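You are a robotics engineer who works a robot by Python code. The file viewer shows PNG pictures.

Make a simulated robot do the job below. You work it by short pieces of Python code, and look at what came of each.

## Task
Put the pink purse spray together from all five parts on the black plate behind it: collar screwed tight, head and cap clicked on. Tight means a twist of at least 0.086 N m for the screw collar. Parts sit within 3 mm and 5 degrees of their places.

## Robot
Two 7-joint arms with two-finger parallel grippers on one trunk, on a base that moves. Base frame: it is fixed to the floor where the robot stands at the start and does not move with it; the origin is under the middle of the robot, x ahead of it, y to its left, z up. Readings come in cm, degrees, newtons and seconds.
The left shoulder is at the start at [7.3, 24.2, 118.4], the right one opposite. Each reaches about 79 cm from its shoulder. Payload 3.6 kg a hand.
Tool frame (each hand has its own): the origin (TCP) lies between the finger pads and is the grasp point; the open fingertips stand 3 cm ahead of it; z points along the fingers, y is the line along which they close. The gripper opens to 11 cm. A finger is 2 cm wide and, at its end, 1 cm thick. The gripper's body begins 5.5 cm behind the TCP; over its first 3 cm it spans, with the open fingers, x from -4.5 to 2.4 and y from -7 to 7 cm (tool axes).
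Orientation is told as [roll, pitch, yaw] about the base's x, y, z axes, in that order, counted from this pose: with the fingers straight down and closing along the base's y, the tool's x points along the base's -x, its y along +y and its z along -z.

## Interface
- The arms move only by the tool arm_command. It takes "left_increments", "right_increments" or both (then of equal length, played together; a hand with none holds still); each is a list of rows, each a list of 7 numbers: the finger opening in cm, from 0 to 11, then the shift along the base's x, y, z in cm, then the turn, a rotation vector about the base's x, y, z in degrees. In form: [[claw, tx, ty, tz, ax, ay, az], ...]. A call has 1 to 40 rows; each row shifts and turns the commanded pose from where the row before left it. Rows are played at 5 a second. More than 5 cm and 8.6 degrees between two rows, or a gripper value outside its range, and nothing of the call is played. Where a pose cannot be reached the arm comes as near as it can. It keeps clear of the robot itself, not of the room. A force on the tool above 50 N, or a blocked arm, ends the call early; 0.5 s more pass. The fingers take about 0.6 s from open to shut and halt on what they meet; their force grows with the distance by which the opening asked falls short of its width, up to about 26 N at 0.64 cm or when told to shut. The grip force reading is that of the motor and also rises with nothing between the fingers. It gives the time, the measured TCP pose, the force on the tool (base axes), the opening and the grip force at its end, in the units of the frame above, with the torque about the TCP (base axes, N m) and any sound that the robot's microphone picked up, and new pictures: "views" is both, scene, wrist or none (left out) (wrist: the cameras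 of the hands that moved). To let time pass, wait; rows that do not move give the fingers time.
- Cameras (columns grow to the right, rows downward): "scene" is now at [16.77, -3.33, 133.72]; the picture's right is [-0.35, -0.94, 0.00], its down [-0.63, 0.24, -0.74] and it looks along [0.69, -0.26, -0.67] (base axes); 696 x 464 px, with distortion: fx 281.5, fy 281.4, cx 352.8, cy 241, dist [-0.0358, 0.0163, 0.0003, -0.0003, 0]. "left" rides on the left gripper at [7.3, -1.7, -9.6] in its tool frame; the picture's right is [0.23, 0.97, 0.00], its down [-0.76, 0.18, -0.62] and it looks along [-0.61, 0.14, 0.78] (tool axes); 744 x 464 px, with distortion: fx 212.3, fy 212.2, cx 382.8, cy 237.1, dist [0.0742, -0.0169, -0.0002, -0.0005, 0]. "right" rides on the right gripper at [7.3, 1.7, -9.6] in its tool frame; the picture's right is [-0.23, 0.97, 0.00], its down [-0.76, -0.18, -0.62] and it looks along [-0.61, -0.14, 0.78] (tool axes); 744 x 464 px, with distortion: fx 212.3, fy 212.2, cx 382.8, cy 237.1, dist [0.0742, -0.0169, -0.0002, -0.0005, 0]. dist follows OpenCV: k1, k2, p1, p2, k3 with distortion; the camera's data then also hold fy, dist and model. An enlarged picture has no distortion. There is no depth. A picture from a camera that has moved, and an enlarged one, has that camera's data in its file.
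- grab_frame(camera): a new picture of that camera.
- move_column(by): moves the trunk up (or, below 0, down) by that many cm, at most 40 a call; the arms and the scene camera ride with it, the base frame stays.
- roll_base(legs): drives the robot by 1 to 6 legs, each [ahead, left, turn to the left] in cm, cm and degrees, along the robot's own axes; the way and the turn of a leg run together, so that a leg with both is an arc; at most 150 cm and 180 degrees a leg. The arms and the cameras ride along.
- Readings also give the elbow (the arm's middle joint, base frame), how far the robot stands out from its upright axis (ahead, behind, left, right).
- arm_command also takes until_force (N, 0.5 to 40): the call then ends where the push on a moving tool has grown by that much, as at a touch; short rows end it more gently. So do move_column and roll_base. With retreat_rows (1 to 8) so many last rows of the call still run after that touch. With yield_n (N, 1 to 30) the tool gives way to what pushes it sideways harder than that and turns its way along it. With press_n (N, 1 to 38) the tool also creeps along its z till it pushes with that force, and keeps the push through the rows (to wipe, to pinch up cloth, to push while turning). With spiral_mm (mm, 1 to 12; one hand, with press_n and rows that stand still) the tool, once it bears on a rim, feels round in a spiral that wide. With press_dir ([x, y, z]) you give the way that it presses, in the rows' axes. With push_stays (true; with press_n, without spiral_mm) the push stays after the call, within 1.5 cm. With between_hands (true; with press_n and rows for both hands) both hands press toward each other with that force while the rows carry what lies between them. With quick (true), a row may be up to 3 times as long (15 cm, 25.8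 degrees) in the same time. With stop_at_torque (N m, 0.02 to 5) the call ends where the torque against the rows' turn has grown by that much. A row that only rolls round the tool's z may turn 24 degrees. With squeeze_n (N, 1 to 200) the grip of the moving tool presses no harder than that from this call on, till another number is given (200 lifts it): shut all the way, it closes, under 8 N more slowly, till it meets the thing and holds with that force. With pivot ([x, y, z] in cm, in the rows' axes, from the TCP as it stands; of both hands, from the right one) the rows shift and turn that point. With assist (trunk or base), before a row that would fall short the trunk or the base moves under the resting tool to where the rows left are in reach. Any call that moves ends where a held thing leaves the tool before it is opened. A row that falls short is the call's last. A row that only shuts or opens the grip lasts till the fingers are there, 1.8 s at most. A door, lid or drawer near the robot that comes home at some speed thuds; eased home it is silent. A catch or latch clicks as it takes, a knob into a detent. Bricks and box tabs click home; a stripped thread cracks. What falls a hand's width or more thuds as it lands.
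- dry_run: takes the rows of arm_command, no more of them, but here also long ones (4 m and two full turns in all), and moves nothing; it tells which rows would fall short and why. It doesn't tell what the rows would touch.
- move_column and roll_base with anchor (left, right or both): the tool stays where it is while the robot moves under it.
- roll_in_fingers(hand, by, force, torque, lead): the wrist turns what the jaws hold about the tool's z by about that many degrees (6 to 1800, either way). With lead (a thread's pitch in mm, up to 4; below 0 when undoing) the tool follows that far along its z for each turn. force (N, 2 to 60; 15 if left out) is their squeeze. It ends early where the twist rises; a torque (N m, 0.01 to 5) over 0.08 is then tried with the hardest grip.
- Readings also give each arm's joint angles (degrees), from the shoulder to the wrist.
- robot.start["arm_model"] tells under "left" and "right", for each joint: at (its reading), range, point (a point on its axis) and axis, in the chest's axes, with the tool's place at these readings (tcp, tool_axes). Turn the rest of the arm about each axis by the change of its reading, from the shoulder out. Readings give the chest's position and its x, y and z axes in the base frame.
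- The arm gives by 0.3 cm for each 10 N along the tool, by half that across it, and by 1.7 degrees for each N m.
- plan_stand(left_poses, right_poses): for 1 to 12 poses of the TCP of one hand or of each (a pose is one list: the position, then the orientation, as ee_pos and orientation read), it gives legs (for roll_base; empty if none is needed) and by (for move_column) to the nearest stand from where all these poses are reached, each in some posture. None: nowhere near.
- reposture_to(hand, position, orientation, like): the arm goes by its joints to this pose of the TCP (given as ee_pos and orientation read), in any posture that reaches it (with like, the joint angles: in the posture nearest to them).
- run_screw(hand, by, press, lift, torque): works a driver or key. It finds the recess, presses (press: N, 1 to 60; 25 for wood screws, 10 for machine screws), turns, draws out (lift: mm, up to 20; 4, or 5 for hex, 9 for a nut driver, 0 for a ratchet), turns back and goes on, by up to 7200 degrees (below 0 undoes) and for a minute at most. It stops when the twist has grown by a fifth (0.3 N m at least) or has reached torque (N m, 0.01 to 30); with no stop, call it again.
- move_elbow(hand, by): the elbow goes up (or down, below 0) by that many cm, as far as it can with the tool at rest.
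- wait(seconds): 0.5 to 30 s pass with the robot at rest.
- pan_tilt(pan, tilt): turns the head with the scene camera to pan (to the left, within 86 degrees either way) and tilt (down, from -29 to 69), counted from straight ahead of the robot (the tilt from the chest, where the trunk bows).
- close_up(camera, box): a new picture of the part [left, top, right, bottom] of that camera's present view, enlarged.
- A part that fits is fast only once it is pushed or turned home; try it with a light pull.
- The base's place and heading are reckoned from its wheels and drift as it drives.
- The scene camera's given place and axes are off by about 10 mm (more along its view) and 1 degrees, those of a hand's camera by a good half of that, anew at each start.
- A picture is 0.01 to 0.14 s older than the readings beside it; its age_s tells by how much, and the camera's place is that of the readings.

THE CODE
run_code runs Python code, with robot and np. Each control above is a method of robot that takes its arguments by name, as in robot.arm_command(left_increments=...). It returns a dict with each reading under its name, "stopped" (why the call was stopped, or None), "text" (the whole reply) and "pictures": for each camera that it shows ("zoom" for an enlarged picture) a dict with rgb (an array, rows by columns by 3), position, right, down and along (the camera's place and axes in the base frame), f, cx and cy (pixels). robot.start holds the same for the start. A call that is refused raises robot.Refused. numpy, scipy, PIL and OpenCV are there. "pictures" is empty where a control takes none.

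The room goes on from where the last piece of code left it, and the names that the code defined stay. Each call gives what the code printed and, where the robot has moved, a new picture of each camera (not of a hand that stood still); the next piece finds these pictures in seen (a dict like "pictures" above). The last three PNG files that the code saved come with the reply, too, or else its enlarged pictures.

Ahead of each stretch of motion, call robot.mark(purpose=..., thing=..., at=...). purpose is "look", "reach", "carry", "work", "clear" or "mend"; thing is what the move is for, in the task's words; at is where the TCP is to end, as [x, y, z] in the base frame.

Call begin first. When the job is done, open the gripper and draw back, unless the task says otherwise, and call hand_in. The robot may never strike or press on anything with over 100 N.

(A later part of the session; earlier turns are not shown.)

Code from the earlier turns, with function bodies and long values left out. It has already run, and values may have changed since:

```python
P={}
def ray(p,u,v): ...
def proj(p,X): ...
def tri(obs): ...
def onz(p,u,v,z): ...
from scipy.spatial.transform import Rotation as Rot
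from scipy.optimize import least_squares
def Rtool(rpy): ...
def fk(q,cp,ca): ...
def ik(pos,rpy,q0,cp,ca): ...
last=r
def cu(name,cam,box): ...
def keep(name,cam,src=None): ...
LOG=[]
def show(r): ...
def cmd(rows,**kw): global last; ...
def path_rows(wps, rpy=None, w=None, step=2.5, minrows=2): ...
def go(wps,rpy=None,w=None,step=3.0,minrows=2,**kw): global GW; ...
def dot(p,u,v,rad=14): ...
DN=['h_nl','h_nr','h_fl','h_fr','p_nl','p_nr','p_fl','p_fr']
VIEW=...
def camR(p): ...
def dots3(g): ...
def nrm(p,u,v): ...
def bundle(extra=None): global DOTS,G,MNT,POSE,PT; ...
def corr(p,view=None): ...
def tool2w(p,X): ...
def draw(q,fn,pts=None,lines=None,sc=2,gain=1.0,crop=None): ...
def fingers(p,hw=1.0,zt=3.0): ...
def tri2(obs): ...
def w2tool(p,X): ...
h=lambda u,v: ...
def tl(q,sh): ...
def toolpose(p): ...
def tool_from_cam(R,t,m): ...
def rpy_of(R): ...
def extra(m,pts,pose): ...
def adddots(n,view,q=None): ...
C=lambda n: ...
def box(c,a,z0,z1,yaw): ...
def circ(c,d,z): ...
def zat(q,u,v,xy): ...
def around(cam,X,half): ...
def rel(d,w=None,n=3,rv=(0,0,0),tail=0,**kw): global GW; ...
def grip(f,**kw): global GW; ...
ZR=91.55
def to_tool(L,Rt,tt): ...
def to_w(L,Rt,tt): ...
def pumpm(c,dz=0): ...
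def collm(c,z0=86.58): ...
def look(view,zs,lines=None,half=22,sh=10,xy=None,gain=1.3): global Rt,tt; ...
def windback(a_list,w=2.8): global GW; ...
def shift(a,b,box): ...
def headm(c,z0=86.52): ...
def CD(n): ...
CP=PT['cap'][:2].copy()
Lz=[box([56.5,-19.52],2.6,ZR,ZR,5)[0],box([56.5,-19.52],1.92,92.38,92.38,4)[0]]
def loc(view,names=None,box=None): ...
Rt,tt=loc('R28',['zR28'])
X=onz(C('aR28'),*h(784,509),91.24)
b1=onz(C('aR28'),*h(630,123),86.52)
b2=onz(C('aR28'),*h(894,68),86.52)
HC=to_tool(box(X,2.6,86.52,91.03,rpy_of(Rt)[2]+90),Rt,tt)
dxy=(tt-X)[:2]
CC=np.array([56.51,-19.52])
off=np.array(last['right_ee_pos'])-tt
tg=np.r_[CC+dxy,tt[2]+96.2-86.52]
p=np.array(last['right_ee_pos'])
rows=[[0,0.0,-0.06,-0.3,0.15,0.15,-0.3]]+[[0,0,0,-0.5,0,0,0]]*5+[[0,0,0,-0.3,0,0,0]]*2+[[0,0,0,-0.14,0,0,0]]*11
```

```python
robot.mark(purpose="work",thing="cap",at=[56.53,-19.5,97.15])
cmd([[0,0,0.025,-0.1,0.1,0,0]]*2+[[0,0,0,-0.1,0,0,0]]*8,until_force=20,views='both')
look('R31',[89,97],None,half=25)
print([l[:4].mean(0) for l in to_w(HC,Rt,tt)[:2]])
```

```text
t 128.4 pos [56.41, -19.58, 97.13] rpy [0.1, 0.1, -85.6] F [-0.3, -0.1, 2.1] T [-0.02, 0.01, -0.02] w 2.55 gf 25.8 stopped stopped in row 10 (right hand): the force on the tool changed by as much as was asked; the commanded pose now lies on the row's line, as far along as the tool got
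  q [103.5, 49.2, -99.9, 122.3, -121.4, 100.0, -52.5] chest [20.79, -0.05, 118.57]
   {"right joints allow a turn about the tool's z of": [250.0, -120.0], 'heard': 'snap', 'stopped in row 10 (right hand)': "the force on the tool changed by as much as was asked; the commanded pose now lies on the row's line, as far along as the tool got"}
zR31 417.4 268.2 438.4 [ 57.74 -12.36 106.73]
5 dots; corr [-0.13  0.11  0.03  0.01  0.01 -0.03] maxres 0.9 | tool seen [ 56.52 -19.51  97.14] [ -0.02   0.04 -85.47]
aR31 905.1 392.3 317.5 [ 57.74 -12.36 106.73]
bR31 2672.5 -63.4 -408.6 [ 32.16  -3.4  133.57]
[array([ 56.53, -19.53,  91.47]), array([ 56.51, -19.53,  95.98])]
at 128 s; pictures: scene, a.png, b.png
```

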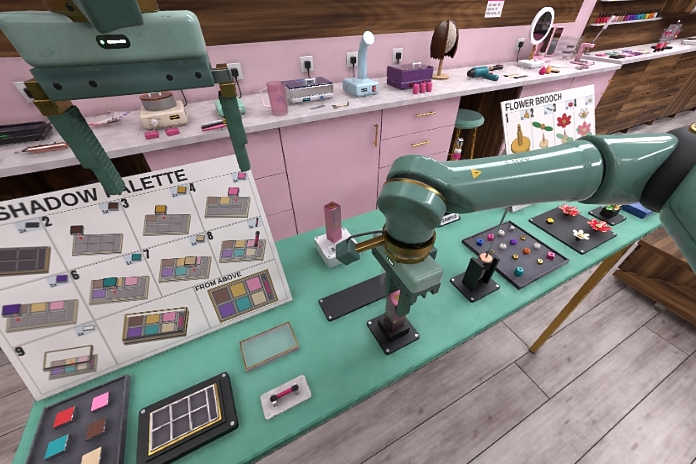

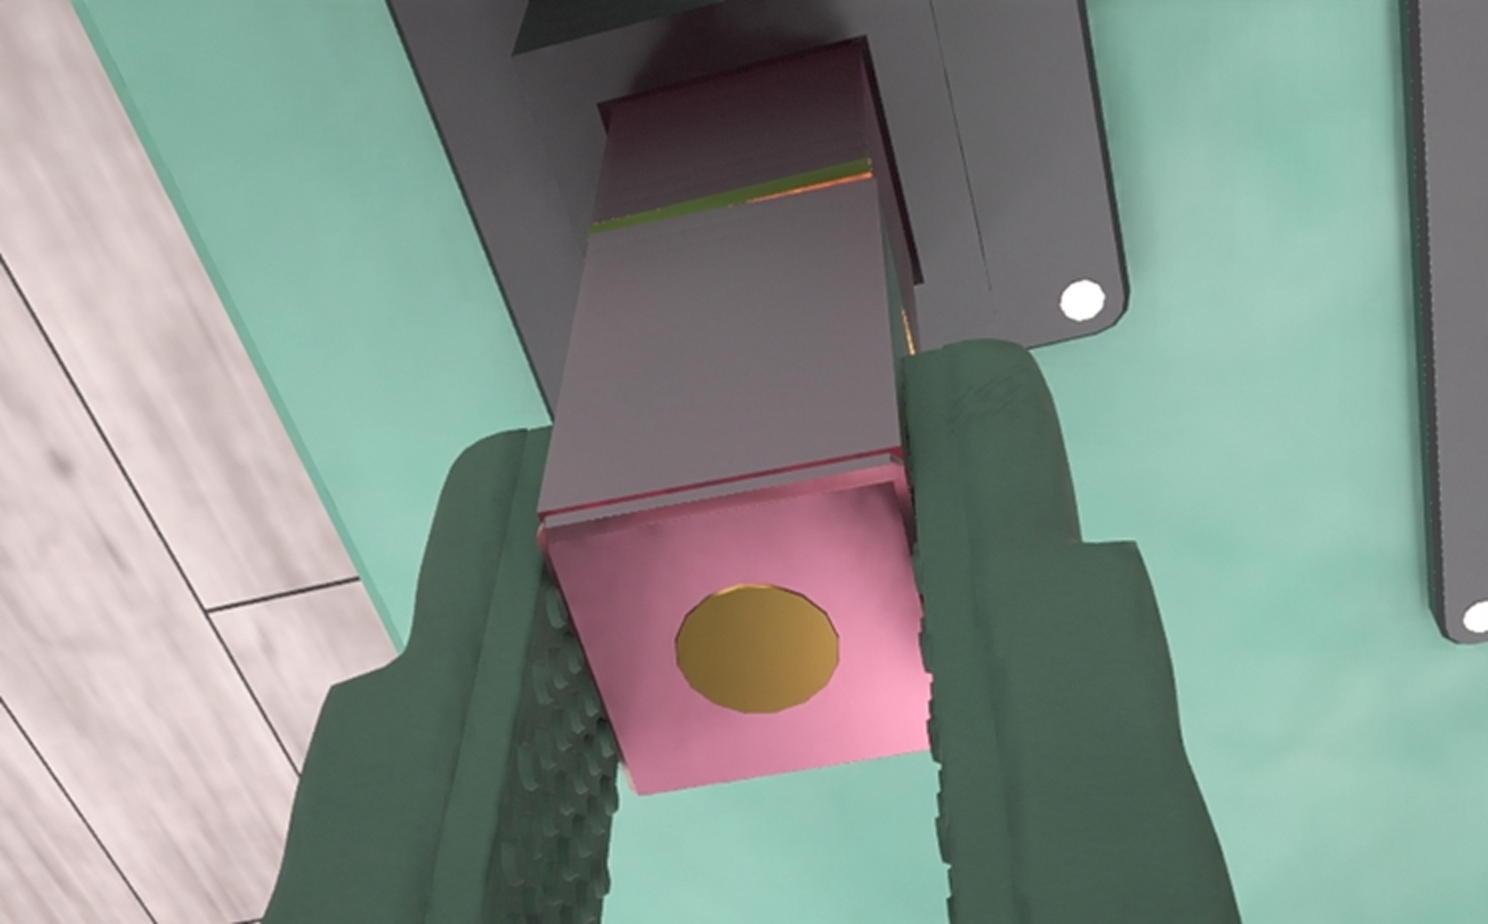

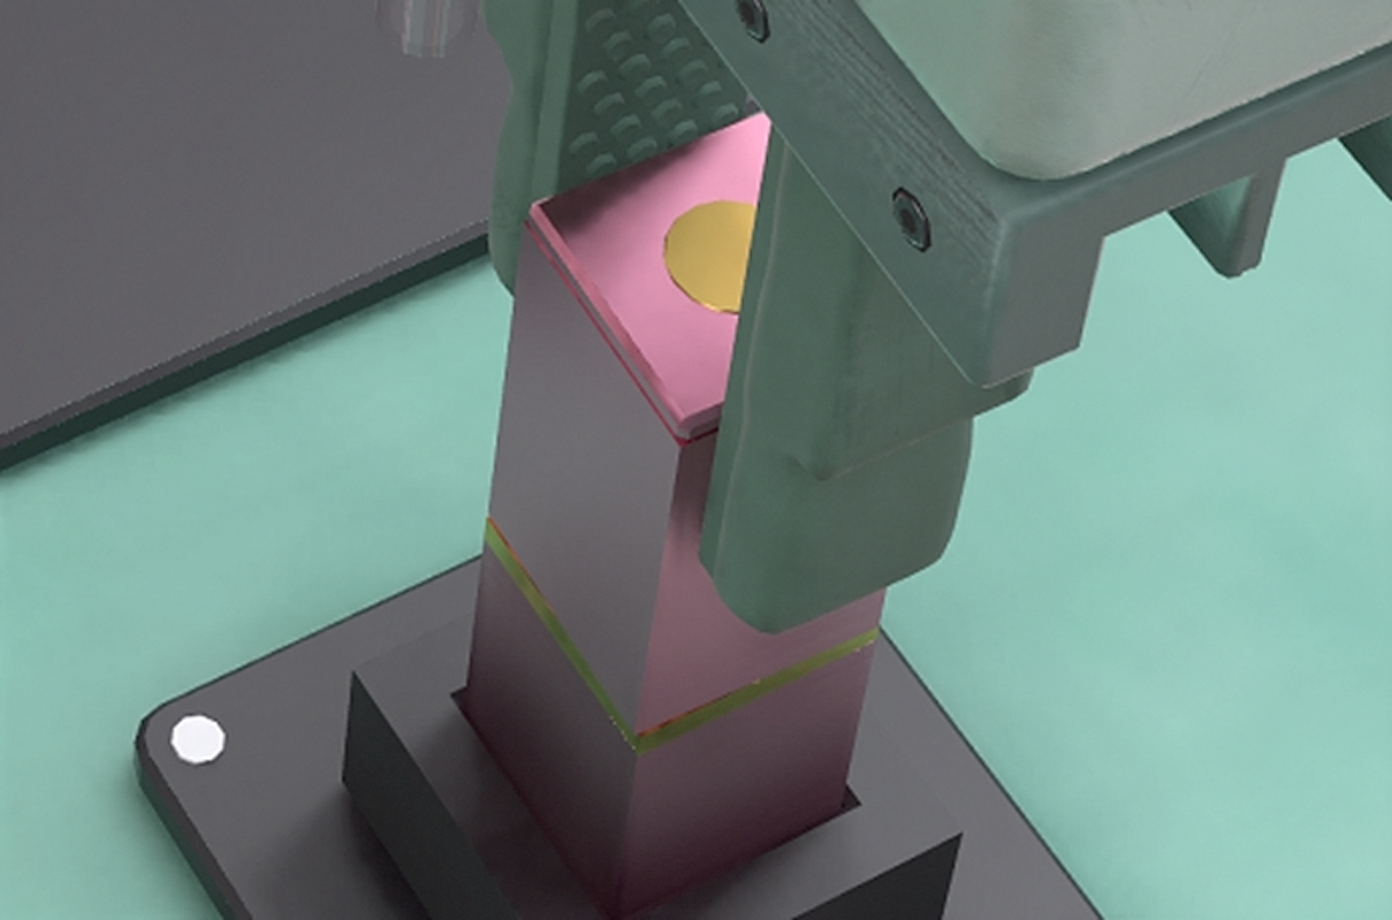

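```python
cmd([[0,0,0,0.1,0,0,0]]*4,until_force=4,views='both')
look('R32',[89,97],lambda:[box(CC,2.6,91.5,91.5,5.2)[0]],half=25)
print([l[:4].mean(0) for l in to_w(HC,Rt,tt)[:2]])
```

```text
t 129.4 pos [56.51, -19.53, 97.47] rpy [-0.3, 0.2, -85.5] F [1.1, -0.1, -1.1] T [-0.03, -0.13, 0.03] w 2.55 gf 25.9 stopped None
  q [103.8, 49.2, -99.7, 122.1, -120.8, 100.3, -52.9] chest [20.83, -0.07, 118.58]
   {"right joints allow a turn about the tool's z of": [250.0, -120.0]}
zR32 415.7 271.4 436.6 [ 57.86 -12.2  106.92]
5 dots; corr [-0.2  -0.06  0.07 -0.    0.03  0.  ] maxres 1.3 | tool seen [ 56.53 -19.51  97.36] [ -0.32   0.12 -85.4 ]
aR32 913.2 394.5 316.2 [ 57.86 -12.2  106.92]
bR32 2730.4 -72.3 -427.4 [ 32.21  -3.42 133.57]
[array([ 56.51, -19.53,  91.7 ]), array([ 56.51, -19.53,  96.21])]
at 129 s; pictures: scene, a.png, b.png
```

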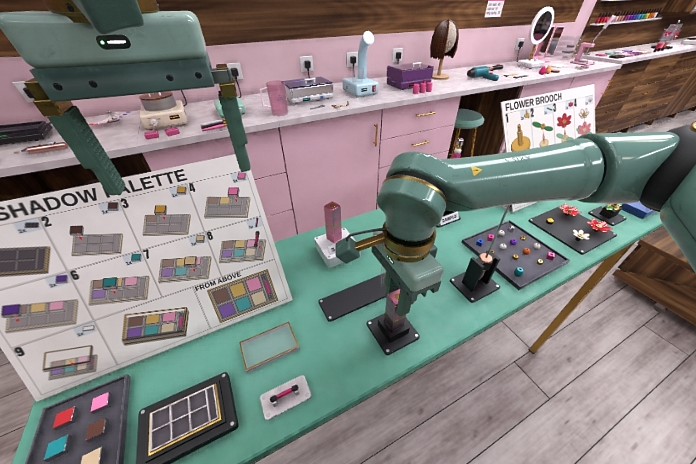

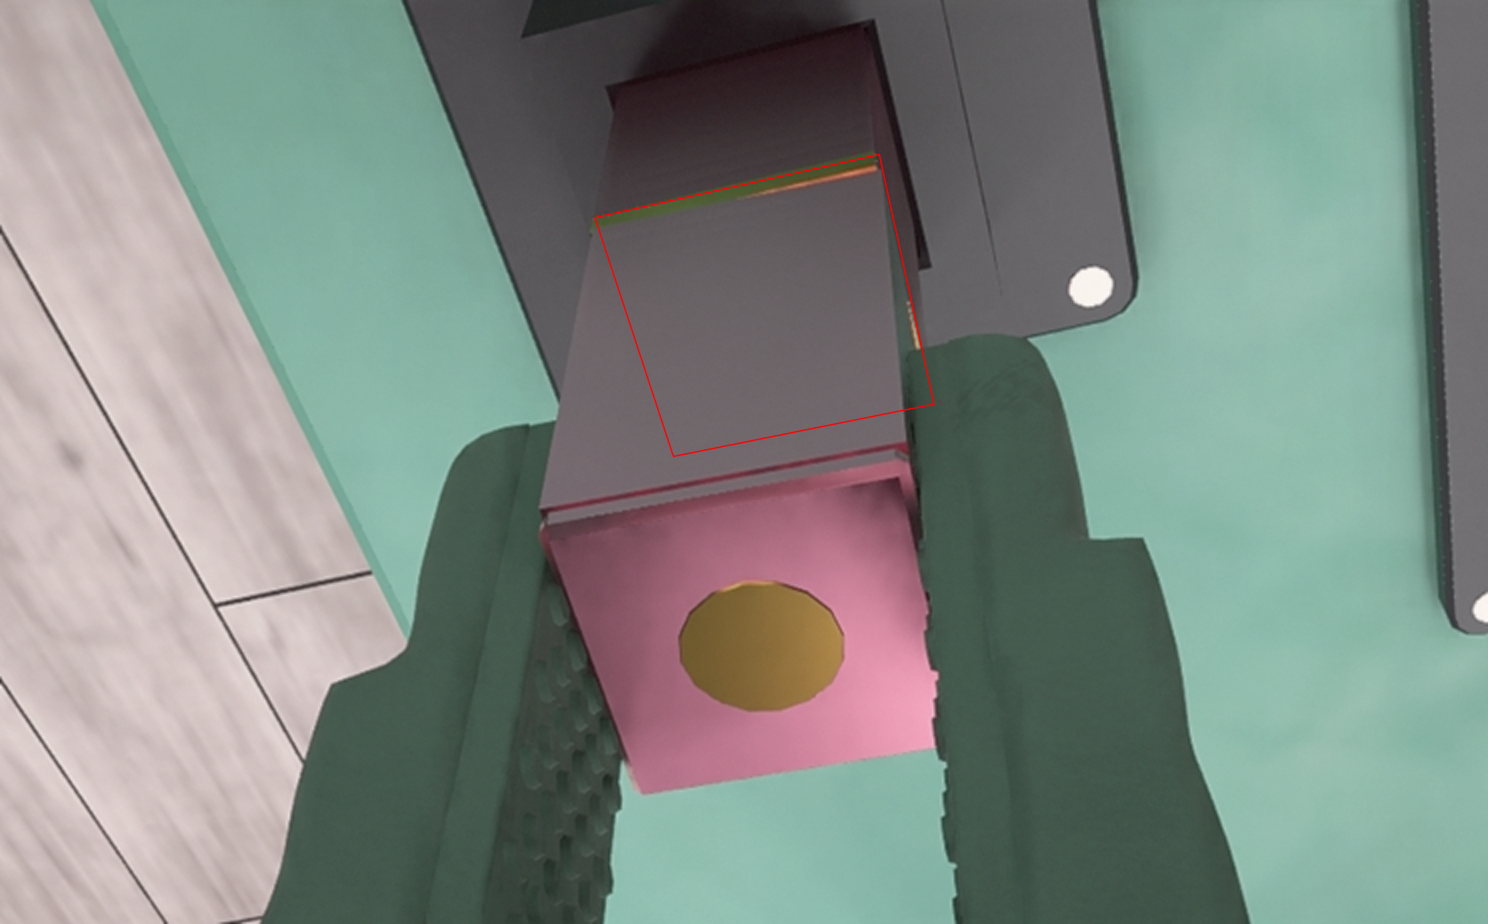

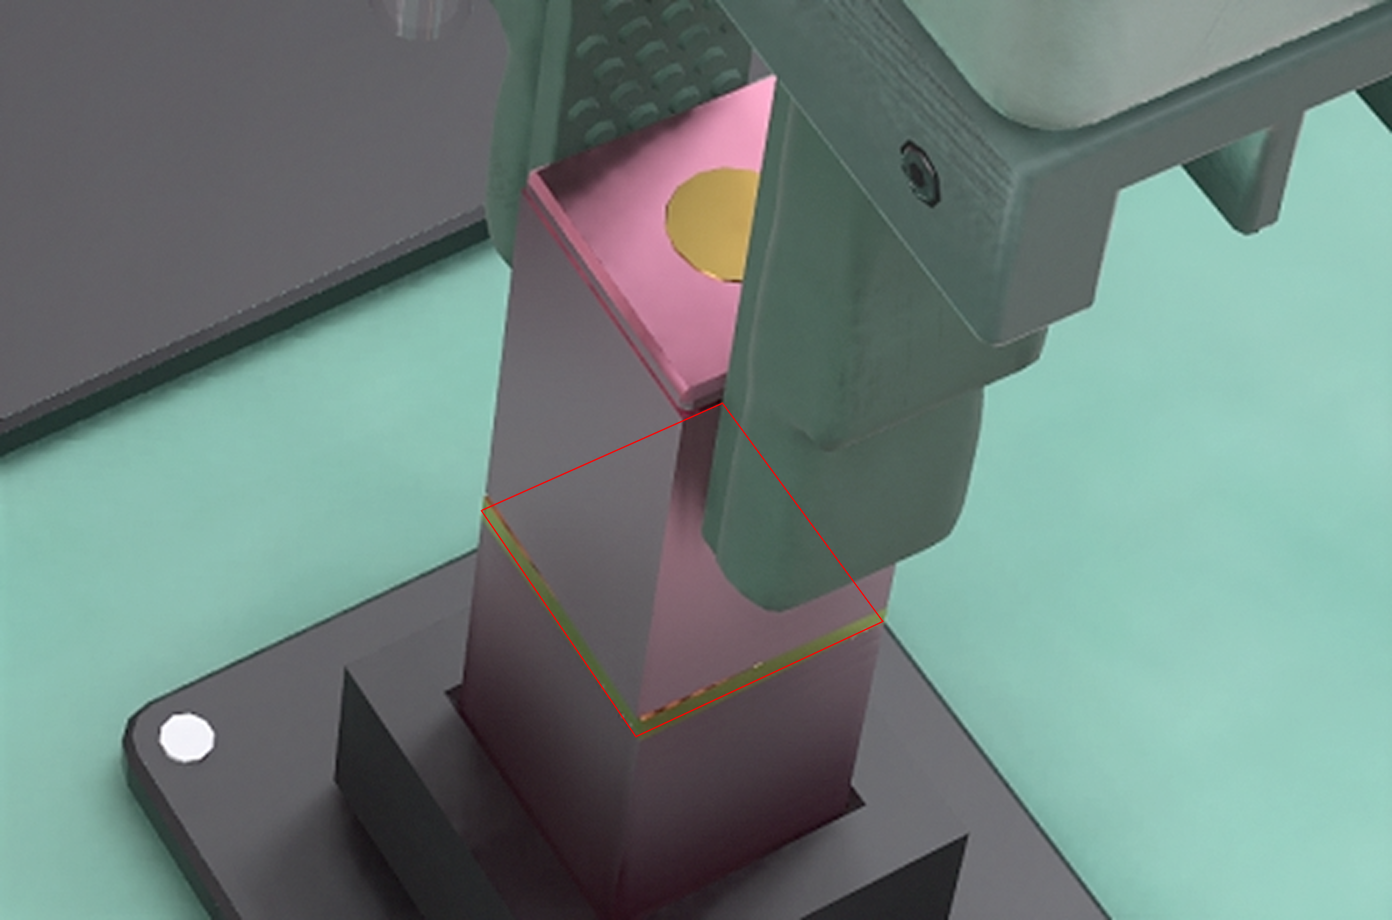

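```python
rel([0,0,-0.32],n=2)
robot.mark(purpose="clear",thing="pink purse spray",at=[52,-23,113])
rel([0,0,0],w=5,n=1)
go([[56.5,-19.6,105],[52,-23,113]],w=8,step=3.0,views='both')
cu('s17','scene',around('scene',[[*CC,86],[*CC,97]],14));VIEW['s17']=None
draw(CD('s17'),'a.png',lines=[box(CC,2.6,91.5,91.5,5.2)[0]],gain=1.2)
print([(r['clock'],r['heard']) for r in LOG if 'heard' in r])
```

```text
t 130.1 pos [56.5, -19.63, 97.15] rpy [-0.3, 0.3, -85.5] F [1.8, -0.1, 0.1] T [-0.01, -0.18, 0.03] w 2.55 gf 25.8 stopped None
  q [103.4, 49.4, -99.8, 122.2, -121.0, 99.9, -52.8] chest [20.83, -0.06, 118.58]
   {"right joints allow a turn about the tool's z of": [250.0, -120.0]}
t 130.7 pos [56.56, -19.51, 97.11] rpy [-0.2, 0.3, -85.5] F [-0.7, 0.3, -0.2] T [-0.02, -0.04, -0.02] w 5.05 gf 0.1 stopped None
  q [103.3, 49.4, -99.8, 122.3, -121.1, 99.8, -52.7] chest [20.81, -0.05, 118.58]
   {'left_mean force': [-0.28, 0.1, 0.27], 'right_mean force': [0.49, 0.12, -0.12], "right joints allow a turn about the tool's z of": [250.0, -120.0]}
t 133.0 pos [51.89, -23.22, 113.07] rpy [-0.1, 0.4, -85.4] F [-0.2, -0.3, 0.3] T [0.0, 0.01, 0.01] w 7.83 gf 0.0 stopped None
  q [125.2, 57.6, -91.6, 126.2, -107.3, 121.2, -65.9] chest [20.82, -0.06, 118.58]
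   {"right joints allow a turn about the tool's z of": [260.0, -100.0]}
s17 2035.0 41.5 -289.4 [ 32.19  -3.41 133.57]
s17 shift [[-0.001, 0.005, -0.003], [-0.001, -0.001, -0.001], [-0.007, 0.005, -0.009]]
[(109.6, 'snap'), (128.4, 'snap')]
at 133 s; pictures: scene, right, a.png
```

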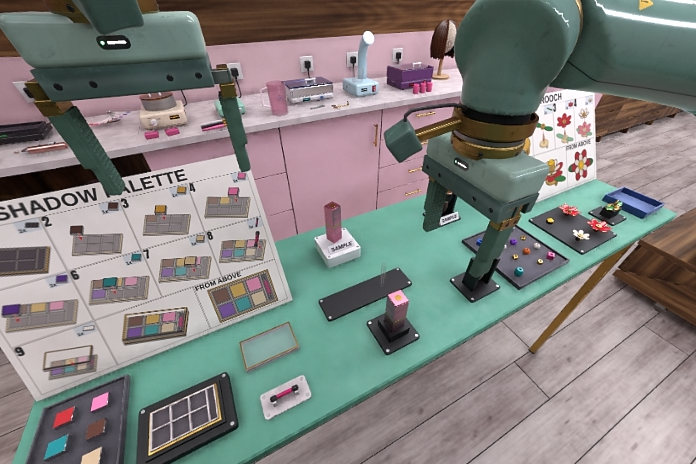

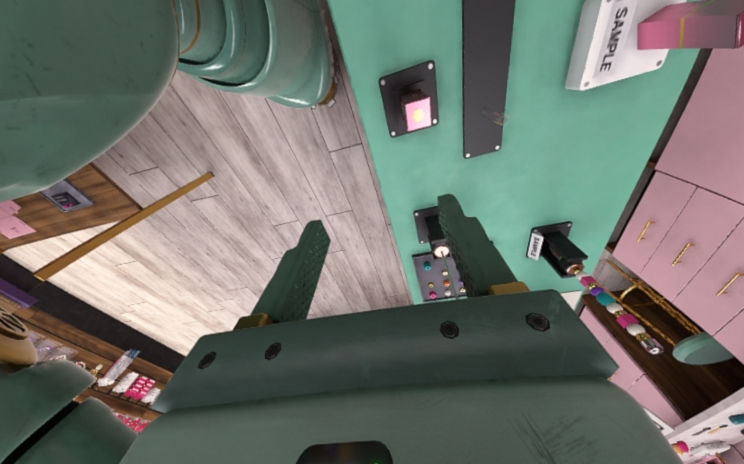

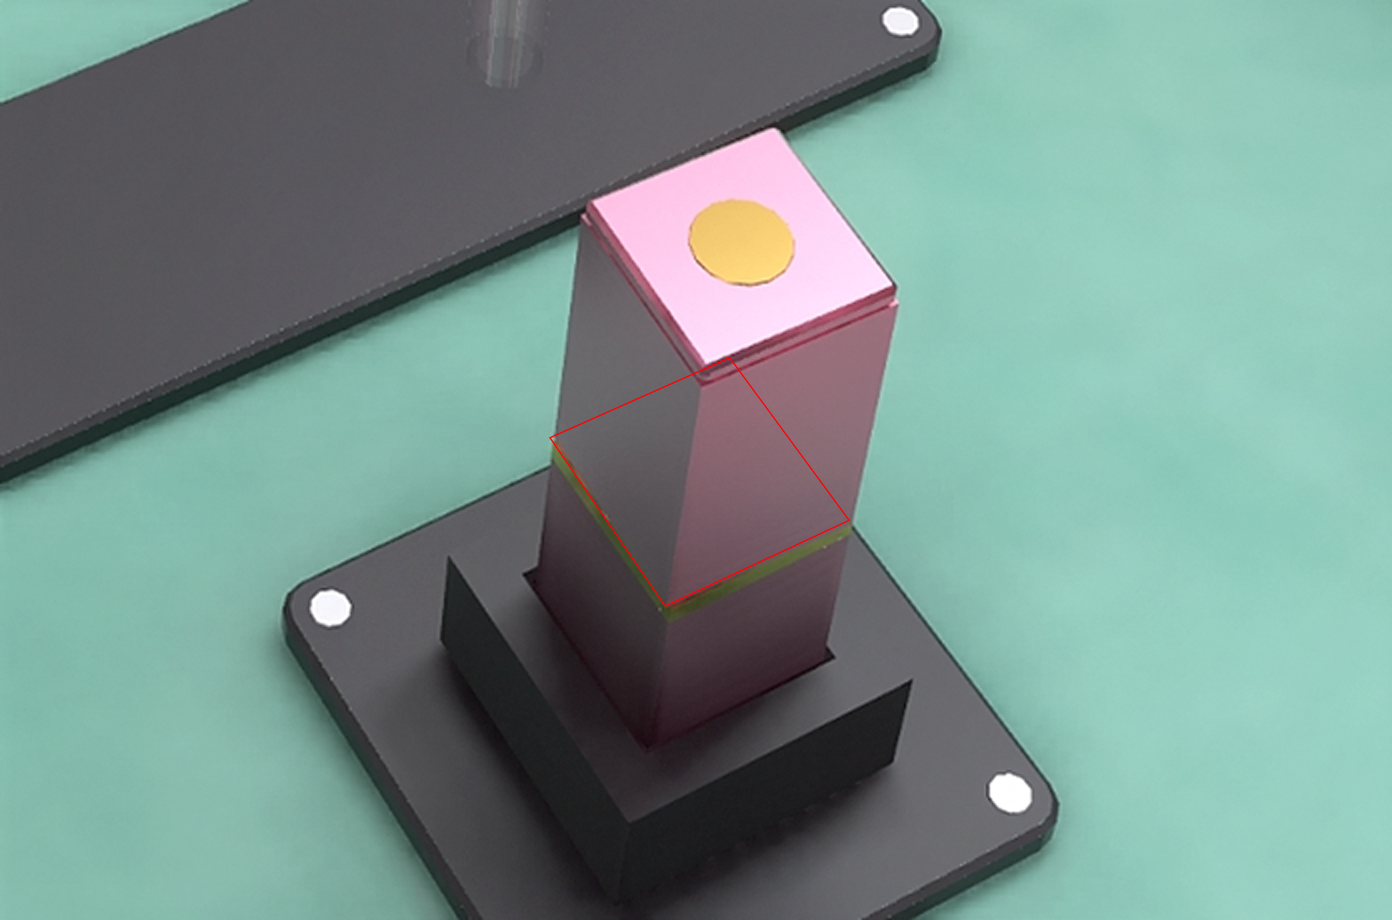

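Request:
hand_in()

```text
Handed in.
```

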